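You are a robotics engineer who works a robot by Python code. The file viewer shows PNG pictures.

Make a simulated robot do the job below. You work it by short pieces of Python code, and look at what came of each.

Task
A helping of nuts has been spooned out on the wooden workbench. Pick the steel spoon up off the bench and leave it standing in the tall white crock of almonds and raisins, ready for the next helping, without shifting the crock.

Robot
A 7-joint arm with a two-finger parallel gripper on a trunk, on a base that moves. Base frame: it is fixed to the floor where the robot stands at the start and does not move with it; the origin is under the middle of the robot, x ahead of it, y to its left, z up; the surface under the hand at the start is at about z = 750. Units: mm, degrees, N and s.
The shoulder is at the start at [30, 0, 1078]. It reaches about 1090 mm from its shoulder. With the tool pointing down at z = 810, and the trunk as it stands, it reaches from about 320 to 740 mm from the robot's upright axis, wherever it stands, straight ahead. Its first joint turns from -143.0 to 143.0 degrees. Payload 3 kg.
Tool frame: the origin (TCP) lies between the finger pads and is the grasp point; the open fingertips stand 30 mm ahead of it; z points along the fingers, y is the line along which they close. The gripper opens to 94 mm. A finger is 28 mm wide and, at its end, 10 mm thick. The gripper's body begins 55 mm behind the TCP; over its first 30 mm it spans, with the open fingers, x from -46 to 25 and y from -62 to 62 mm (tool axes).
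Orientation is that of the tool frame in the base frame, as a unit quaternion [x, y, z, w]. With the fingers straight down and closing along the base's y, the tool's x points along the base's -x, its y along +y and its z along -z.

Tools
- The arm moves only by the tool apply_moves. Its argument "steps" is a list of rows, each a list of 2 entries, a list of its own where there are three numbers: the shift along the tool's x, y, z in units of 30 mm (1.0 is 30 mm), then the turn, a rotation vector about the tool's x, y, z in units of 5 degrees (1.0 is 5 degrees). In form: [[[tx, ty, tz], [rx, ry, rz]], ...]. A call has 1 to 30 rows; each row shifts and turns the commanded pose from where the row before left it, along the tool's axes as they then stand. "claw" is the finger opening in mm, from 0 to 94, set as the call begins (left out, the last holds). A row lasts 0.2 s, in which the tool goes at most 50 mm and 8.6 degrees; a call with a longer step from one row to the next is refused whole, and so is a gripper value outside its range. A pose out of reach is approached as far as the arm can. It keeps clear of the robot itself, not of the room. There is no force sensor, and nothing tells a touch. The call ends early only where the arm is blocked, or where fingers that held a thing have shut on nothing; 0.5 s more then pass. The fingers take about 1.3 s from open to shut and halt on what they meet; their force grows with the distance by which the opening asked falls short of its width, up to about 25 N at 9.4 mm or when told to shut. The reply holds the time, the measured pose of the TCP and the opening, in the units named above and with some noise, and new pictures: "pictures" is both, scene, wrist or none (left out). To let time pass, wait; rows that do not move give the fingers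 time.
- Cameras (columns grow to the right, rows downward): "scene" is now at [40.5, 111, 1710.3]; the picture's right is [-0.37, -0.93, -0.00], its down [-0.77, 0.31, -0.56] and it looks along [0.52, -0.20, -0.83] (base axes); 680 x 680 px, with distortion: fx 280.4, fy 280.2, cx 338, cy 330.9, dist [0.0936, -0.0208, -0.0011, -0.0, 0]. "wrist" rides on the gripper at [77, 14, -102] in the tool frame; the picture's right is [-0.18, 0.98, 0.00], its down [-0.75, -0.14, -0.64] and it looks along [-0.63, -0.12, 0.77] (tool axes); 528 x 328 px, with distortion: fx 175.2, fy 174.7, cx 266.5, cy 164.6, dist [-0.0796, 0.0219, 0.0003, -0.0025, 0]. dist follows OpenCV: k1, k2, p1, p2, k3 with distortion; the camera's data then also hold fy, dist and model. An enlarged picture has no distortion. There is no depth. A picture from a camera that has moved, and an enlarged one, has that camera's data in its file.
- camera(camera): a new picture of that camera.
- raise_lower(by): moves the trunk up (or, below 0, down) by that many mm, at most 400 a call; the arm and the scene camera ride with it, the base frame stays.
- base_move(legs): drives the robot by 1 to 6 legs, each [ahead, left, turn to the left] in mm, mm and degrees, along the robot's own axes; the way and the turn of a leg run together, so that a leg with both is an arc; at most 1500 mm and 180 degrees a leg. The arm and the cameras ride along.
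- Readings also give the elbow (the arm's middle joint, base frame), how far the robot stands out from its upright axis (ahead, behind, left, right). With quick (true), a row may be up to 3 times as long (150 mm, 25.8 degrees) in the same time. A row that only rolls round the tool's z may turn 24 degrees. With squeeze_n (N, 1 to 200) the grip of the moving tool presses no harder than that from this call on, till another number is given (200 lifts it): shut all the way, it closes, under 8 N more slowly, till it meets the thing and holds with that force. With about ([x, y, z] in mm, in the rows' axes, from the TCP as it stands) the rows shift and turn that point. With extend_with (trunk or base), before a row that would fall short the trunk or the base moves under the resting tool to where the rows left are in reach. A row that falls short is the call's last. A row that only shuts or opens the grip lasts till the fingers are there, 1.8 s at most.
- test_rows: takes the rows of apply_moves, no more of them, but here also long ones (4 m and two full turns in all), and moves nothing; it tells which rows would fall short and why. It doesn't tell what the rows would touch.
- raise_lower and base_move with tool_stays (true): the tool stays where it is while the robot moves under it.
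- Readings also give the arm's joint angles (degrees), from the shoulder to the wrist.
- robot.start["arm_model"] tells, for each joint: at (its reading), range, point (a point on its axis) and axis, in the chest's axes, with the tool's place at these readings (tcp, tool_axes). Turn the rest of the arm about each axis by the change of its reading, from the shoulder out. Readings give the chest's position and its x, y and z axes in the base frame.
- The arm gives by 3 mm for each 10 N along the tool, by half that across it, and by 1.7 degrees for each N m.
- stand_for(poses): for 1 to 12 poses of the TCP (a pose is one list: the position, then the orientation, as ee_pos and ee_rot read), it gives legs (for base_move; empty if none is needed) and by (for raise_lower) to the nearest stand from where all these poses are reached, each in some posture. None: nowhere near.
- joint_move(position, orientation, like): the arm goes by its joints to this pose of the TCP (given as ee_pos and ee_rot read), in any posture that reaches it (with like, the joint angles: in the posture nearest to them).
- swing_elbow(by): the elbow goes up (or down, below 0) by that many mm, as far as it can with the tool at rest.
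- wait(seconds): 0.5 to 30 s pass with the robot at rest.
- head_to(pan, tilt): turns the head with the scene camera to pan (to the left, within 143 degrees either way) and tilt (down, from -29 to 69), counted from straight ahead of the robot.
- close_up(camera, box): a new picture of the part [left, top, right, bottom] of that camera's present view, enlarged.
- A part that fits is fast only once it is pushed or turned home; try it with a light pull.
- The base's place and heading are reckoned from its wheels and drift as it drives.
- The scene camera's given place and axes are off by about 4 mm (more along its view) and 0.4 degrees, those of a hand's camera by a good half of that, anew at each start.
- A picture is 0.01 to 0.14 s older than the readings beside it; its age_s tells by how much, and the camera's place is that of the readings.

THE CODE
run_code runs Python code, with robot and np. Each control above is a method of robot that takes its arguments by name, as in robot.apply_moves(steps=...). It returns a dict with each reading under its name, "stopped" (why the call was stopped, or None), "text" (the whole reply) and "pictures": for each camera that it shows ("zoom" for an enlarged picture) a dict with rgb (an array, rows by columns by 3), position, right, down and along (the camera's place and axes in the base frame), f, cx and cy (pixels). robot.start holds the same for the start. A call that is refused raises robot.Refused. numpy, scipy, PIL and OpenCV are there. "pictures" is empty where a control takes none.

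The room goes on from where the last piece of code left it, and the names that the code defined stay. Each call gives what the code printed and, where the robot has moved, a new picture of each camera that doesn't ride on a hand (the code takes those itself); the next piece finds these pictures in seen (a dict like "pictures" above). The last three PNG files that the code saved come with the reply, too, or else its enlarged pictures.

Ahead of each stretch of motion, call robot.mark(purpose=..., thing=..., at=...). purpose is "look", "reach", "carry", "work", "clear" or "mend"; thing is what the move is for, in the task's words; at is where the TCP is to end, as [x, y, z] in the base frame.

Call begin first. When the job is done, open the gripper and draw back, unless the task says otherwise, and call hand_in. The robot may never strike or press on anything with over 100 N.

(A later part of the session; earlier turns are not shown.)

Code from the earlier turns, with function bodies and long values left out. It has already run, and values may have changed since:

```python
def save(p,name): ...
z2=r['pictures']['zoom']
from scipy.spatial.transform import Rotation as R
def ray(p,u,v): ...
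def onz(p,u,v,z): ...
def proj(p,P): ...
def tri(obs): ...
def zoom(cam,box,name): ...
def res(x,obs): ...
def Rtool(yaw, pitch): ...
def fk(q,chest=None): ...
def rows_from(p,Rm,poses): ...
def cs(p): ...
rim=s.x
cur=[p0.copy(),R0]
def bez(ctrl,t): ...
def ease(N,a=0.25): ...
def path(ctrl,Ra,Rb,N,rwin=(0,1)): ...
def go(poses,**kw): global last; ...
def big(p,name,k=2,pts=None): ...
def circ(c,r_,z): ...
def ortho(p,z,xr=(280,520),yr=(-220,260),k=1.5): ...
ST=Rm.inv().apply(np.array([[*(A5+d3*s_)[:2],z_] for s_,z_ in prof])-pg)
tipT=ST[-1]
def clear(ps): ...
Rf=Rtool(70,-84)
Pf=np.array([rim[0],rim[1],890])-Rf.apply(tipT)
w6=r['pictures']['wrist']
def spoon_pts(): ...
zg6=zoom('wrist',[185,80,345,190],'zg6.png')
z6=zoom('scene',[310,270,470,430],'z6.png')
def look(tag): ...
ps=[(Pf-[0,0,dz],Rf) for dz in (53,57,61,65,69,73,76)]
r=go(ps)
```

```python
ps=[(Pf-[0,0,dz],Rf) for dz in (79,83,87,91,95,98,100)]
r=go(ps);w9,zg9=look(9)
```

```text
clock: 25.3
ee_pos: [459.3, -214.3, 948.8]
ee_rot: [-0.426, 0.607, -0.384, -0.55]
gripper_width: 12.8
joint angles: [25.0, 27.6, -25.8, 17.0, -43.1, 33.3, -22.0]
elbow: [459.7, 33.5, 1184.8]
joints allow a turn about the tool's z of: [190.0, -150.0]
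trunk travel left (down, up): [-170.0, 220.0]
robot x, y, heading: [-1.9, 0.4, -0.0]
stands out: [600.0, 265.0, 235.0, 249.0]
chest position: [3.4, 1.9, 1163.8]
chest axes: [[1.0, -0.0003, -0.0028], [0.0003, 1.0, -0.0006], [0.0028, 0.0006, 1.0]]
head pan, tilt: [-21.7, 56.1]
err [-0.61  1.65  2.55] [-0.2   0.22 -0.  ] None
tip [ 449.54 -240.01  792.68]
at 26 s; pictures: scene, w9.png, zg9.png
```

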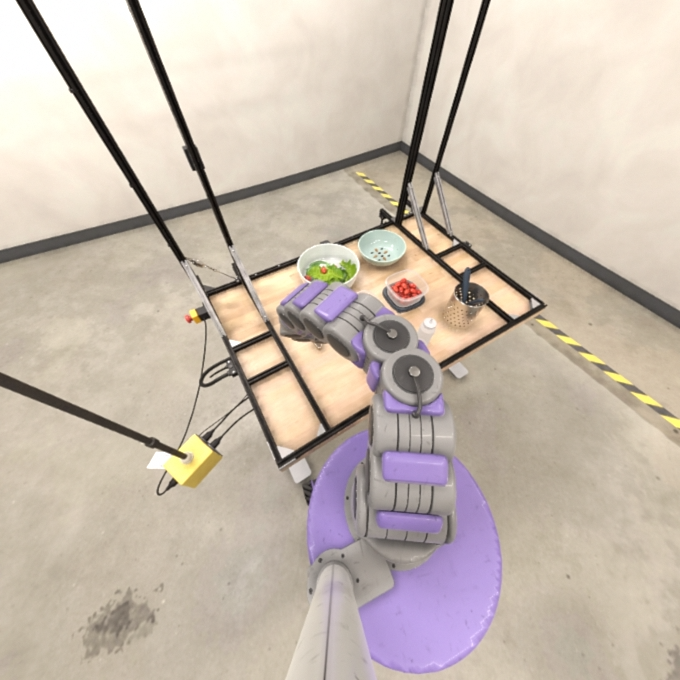

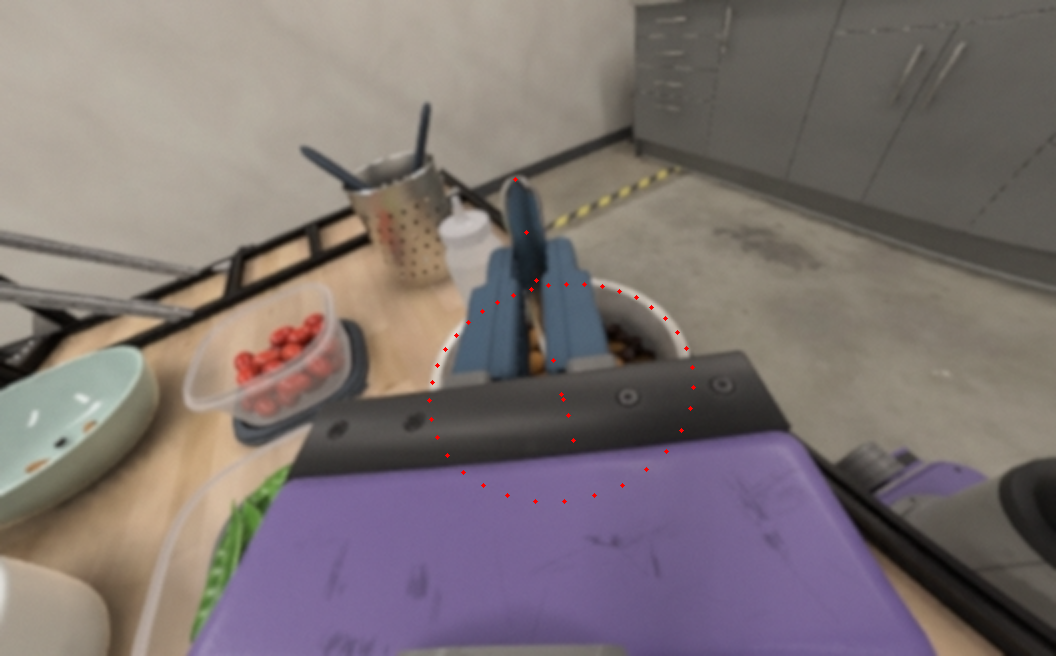

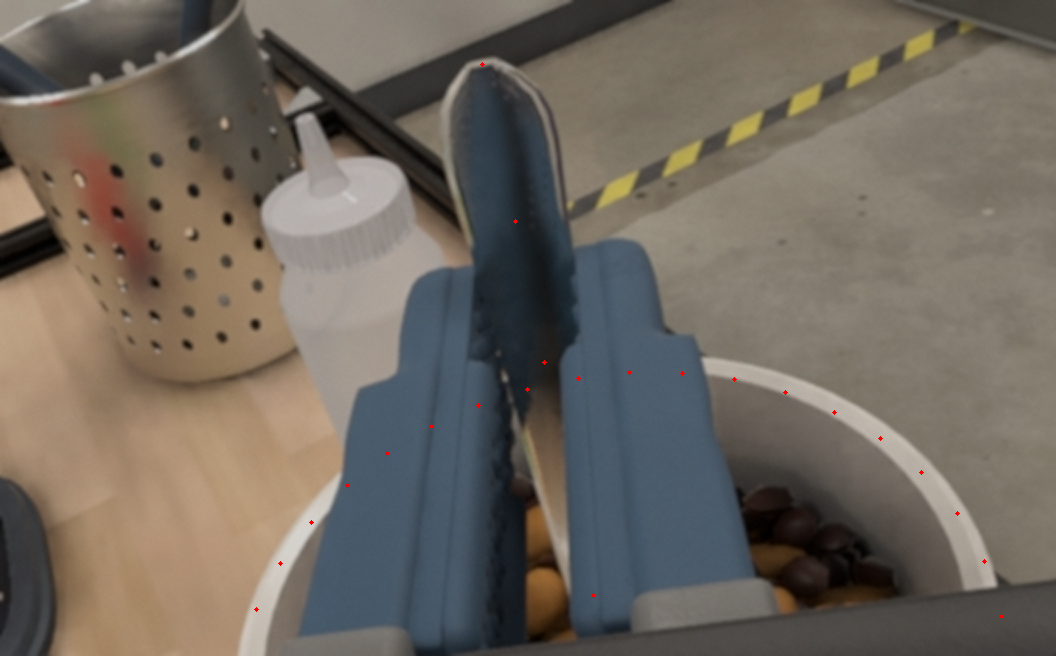

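```python
robot.mark(purpose='carry',thing='steel spoon into the crock',at=(Pf-[0,0,114]).tolist())
ps=[(Pf-[0,0,dz],Rf) for dz in (102.5,106,109.5,112.5,114)]
r=go(ps);w10,zg10=look(10)
```

```text
clock: 27.0
ee_pos: [460.9, -214.6, 933.6]
ee_rot: [-0.425, 0.607, -0.384, -0.55]
gripper_width: 13.2
joint angles: [25.6, 28.6, -25.5, 16.4, -44.9, 33.7, -21.0]
elbow: [457.1, 26.8, 1170.6]
joints allow a turn about the tool's z of: [190.0, -150.0]
trunk travel left (down, up): [-170.0, 220.0]
robot x, y, heading: [-1.9, 0.4, -0.0]
stands out: [600.0, 265.0, 235.0, 250.0]
chest position: [3.3, 1.6, 1163.8]
chest axes: [[1.0, 0.0, -0.0027], [0.0, 1.0, -0.0003], [0.0027, 0.0003, 1.0]]
head pan, tilt: [-21.7, 56.1]
err [0.99 1.35 1.35] [-0.26  0.18 -0.07] None
tip [ 451.23 -240.47  777.5 ]
at 27 s; pictures: scene, w10.png, zg10.png
```

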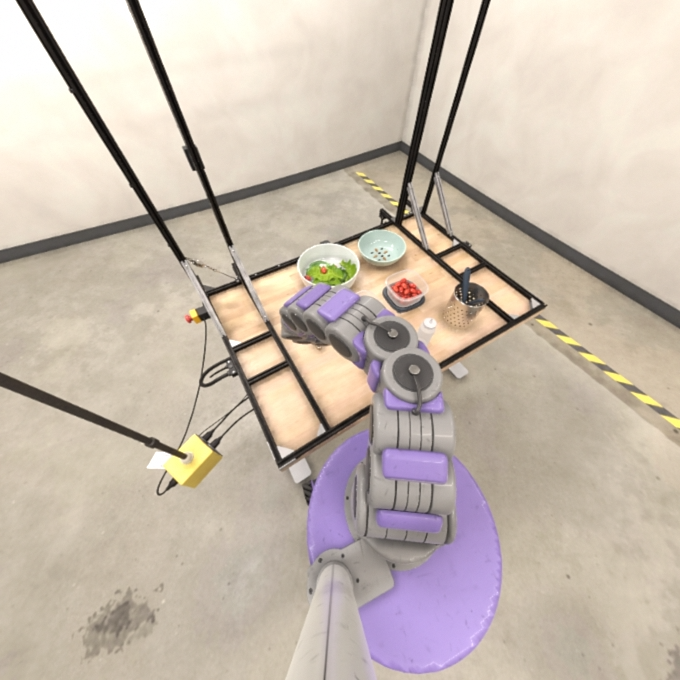

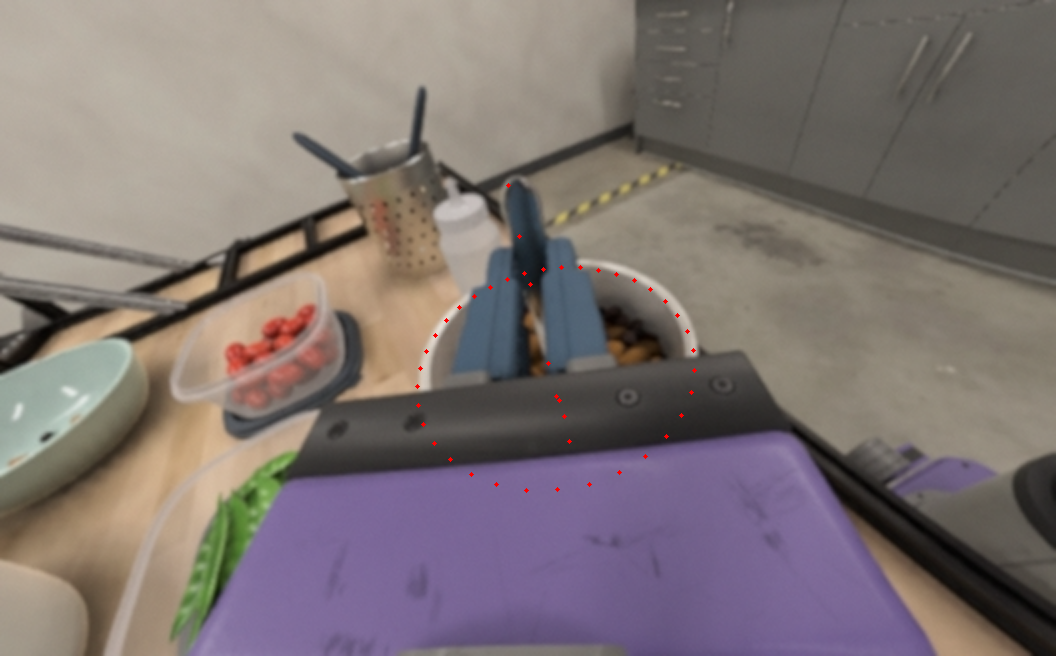

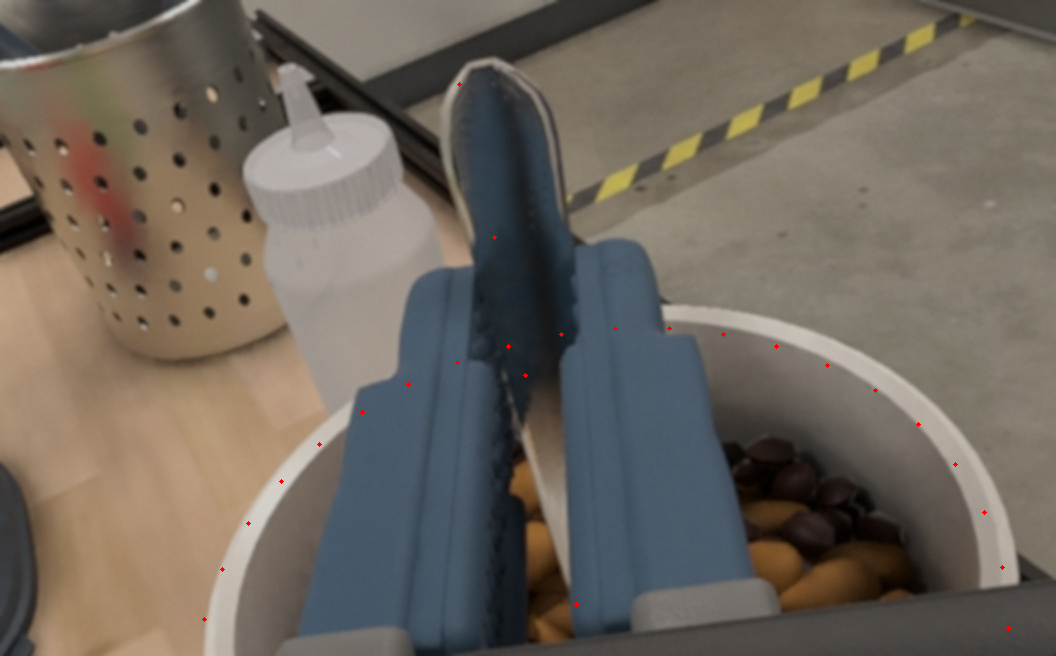

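```python
zt=Rf.apply([0,0,1]);Pb=cur[0]-130*zt+[0,0,45]
robot.mark(purpose='clear',thing='steel spoon',at=Pb.tolist())
r=go([(cur[0],Rf)],claw=60);w11,zg11=look(11)
```

```text
clock: 28.4
ee_pos: [460.6, -214.0, 934.2]
ee_rot: [-0.427, 0.61, -0.381, -0.547]
gripper_width: 60.5
joint angles: [25.5, 28.4, -25.5, 16.6, -44.4, 33.5, -21.1]
elbow: [459.9, 30.3, 1176.4]
joints allow a turn about the tool's z of: [190.0, -150.0]
trunk travel left (down, up): [-170.0, 220.0]
robot x, y, heading: [-1.9, 0.4, -0.0]
stands out: [599.0, 265.0, 235.0, 258.0]
chest position: [3.4, 1.4, 1163.8]
chest axes: [[1.0, 0.0, -0.0027], [0.0, 1.0, -0.0002], [0.0027, 0.0002, 1.0]]
head pan, tilt: [-21.7, 56.1]
err [0.69 1.95 1.95] [ 0.35  0.01 -0.14] None
tip [ 451.35 -238.18  777.8 ]
at 29 s; pictures: scene, w11.png, zg11.png
```

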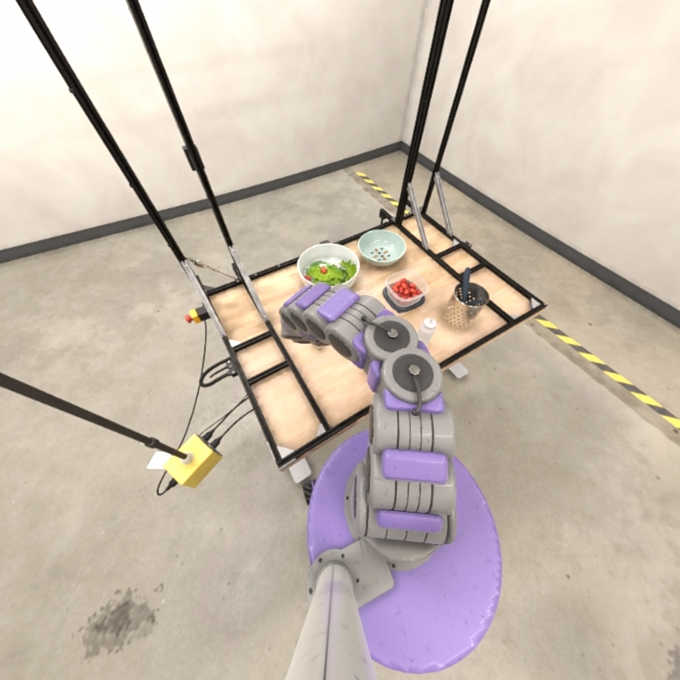

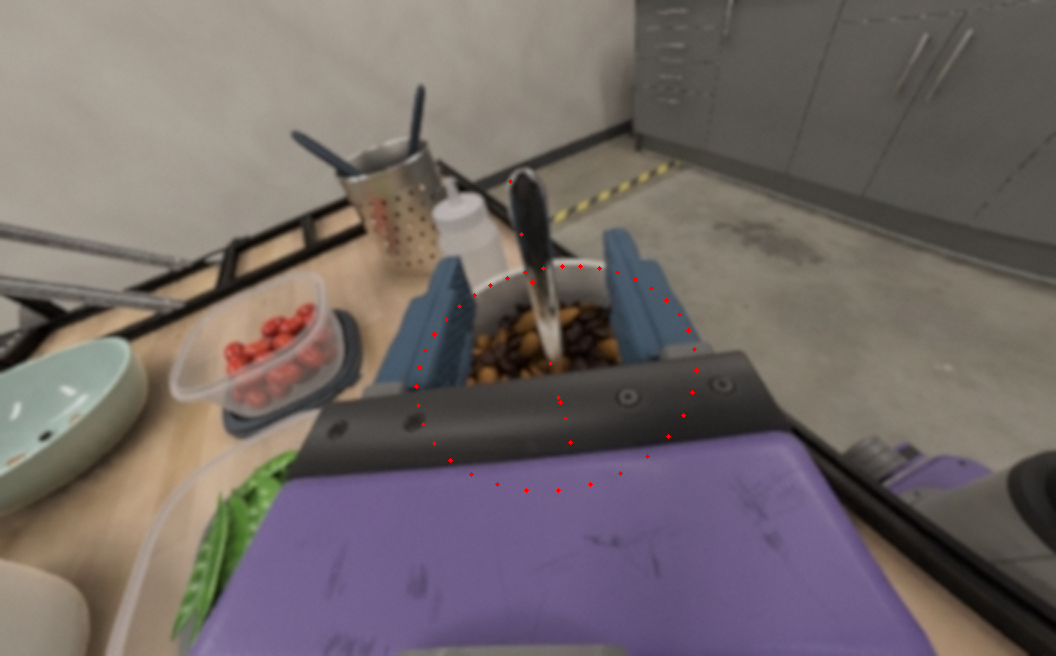

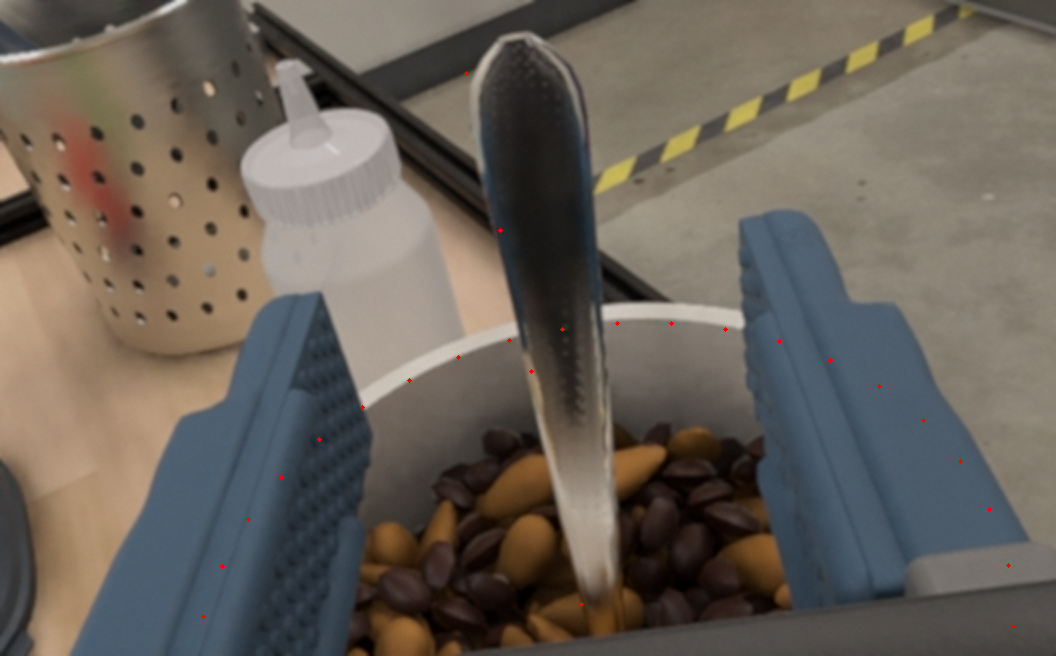

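```python
a_=np.array([280.4,34.04,770]);dd=np.array([767.46,111.76,770])-a_;dd/=np.linalg.norm(dd);nn=np.array([-dd[1],dd[0],0])
st=[]
for uv in [(192,318),(113,153)]:
    o,r_=ray(cs(z2),*uv);st.append(o+r_*((a_-o)@nn)/(r_@nn))
print('strut',st,onz(cs(z2),192,318,780))
Pb=cur[0]-120*zt+[-15,0,55]
ps=path([cur[0],cur[0]-60*zt,Pb],Rf,Rf,7)
t=robot.test_rows(steps=rows_from(*cur,ps))['text'];print(t,Pb-195*zt)
if t.startswith('every'):
    robot.mark(purpose='clear',thing='steel spoon',at=Pb.tolist())
    r=go(ps,claw=94)
    w12=robot.camera(camera='wrist')['pictures']['wrist'];big(w12,'w12.png',pts=circ(rim,rim[3],rim[2]))
    z12=zoom('wrist',[185,80,345,190],'z12.png');big(z12,'z12.png')
    zc2=zoom('scene',[350,290,440,380],'zc2.png');big(cs(zc2),'zc2.png',k=1,pts=circ(rim,rim[3],rim[2]))
```

```text
strut [array([856.73, 126.01, 671.98]), array([1121.97,  168.33,  884.93])] [771.81 124.44 780.  ]
every row is in reach [ 552.06   78.43 1020.17]
clock: 34.0
ee_pos: [483.5, -103.3, 1002.2]
ee_rot: [-0.427, 0.607, -0.385, -0.549]
gripper_width: 93.8
joint angles: [4.9, 25.7, -19.1, 16.6, -37.6, 35.5, -26.6]
elbow: [458.2, 130.0, 1230.1]
joints allow a turn about the tool's z of: [200.0, -140.0]
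trunk travel left (down, up): [-170.0, 220.0]
robot x, y, heading: [-1.9, 0.4, -0.0]
stands out: [622.0, 265.0, 235.0, 235.0]
chest position: [2.5, 2.1, 1162.3]
chest axes: [[1.0, 0.0, -0.0028], [0.0, 1.0, -0.0011], [0.0028, 0.0011, 1.0]]
head pan, tilt: [-21.7, 56.1]
err [-2.23  0.51  2.41] [-0.16  0.15  0.17] None
at 35 s; pictures: scene, w12.png, z12.png, zc2.png
```

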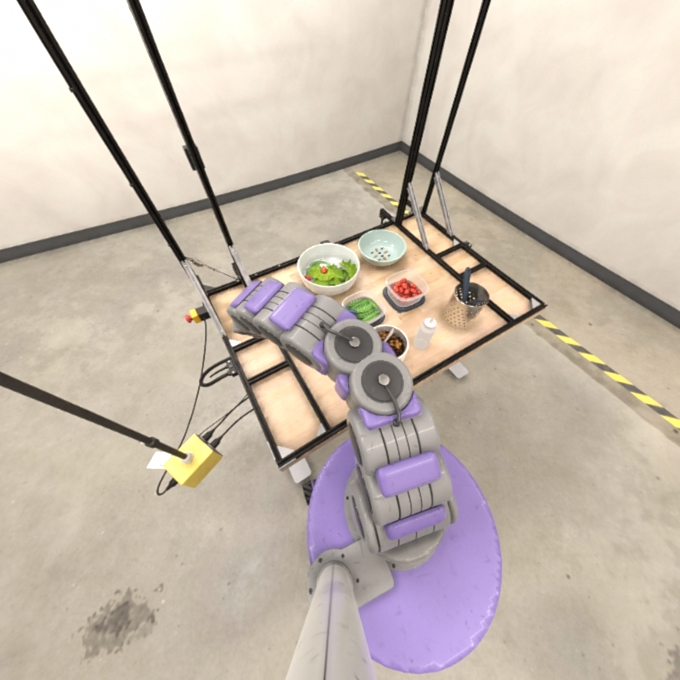

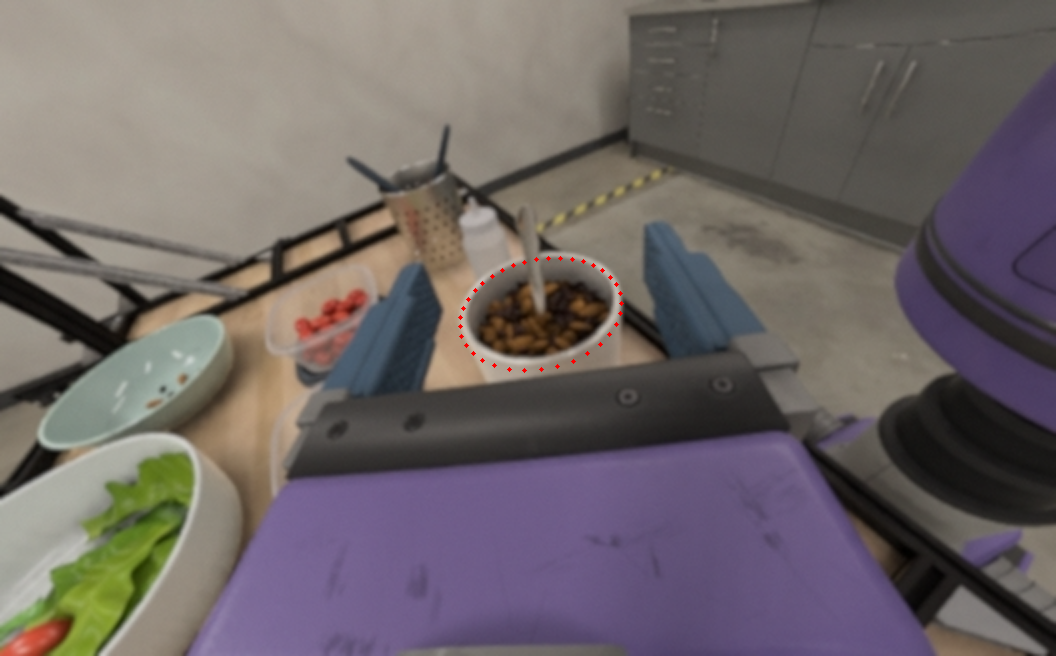

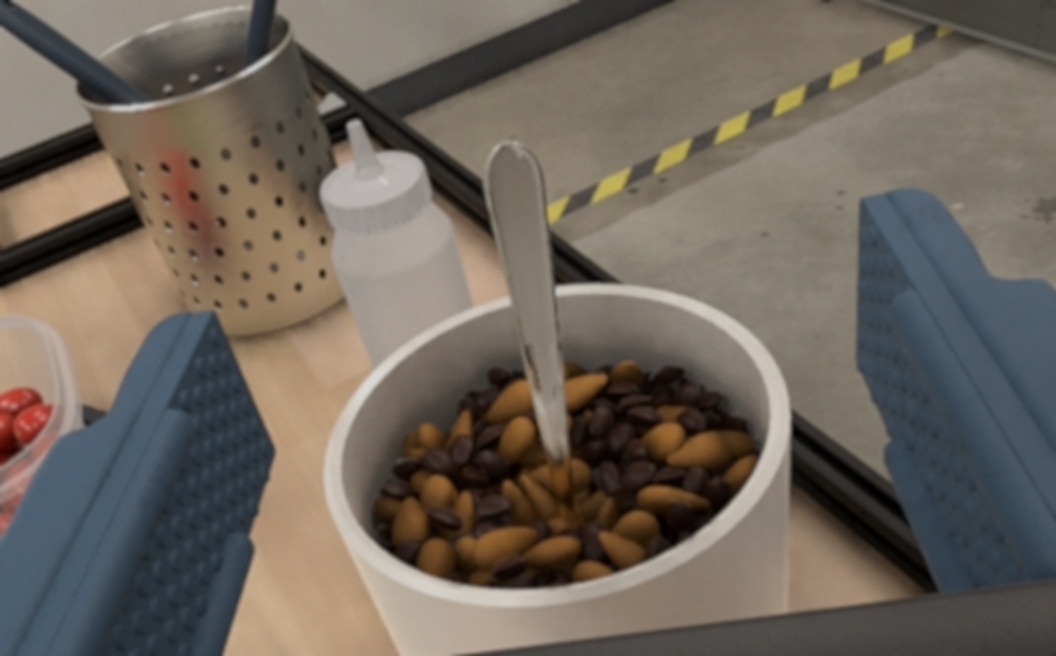

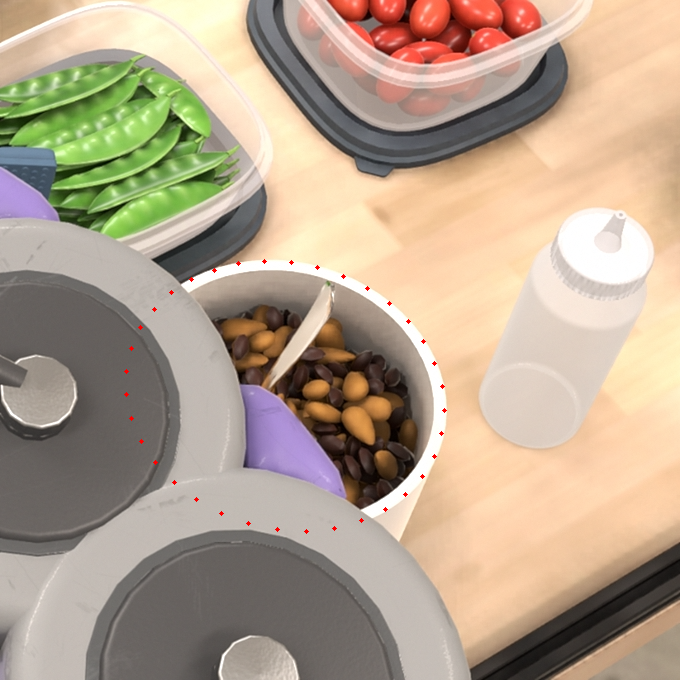

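```python
z13=zoom('wrist',[185,80,345,190],'z13.png');big(z13,'z13.png')
z14=zoom('scene',[280,215,500,435],'z14.png')
print(tri([(z12,256,71),(cs(zc2),331,283)]))
```

```text
(array([ 442.99, -242.56,  976.27]), [1.1, 1.1])
at 38 s; pictures: z13.png, z14.png
```

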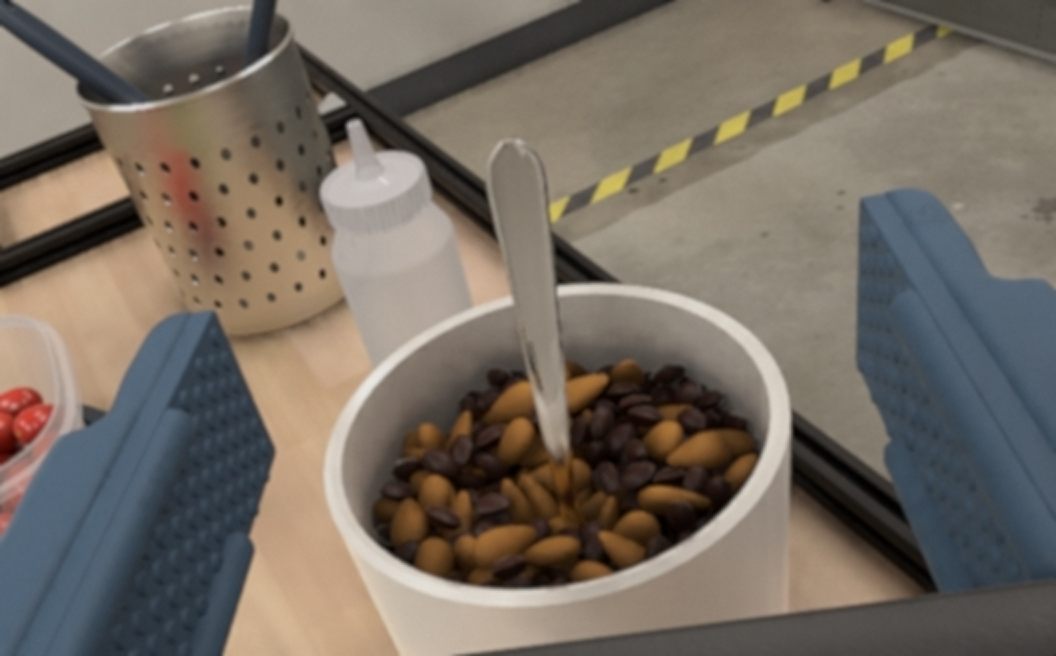

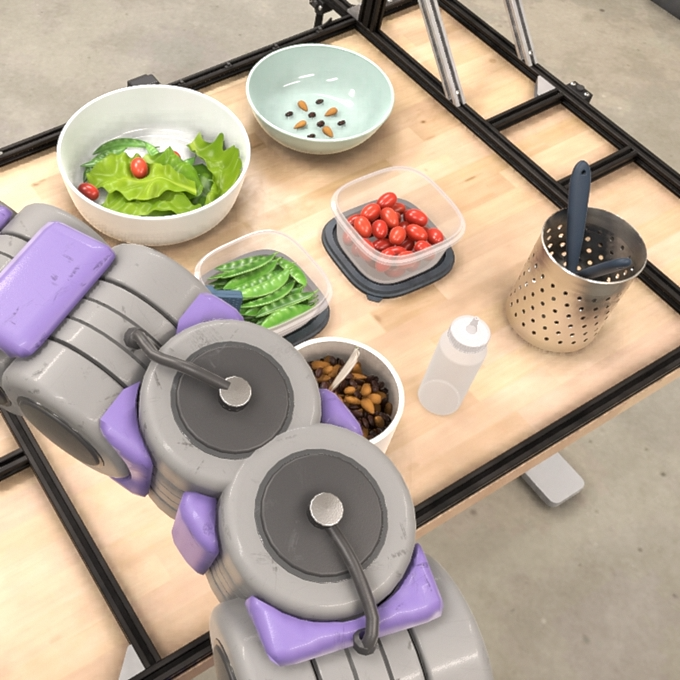

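```python
z15=zoom('wrist',[185,80,345,190],'z15.png');big(z15,'z15.png')
```

```text
at 41 s; pictures: z15.png
```

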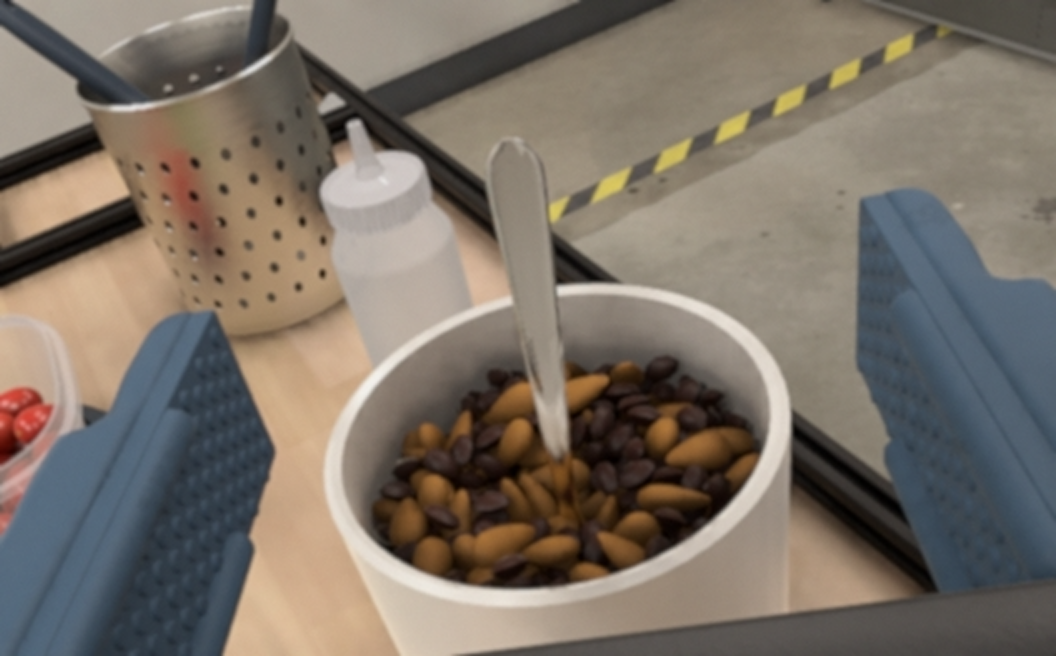

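Request:
hand_in()

```text
Handed in.
```

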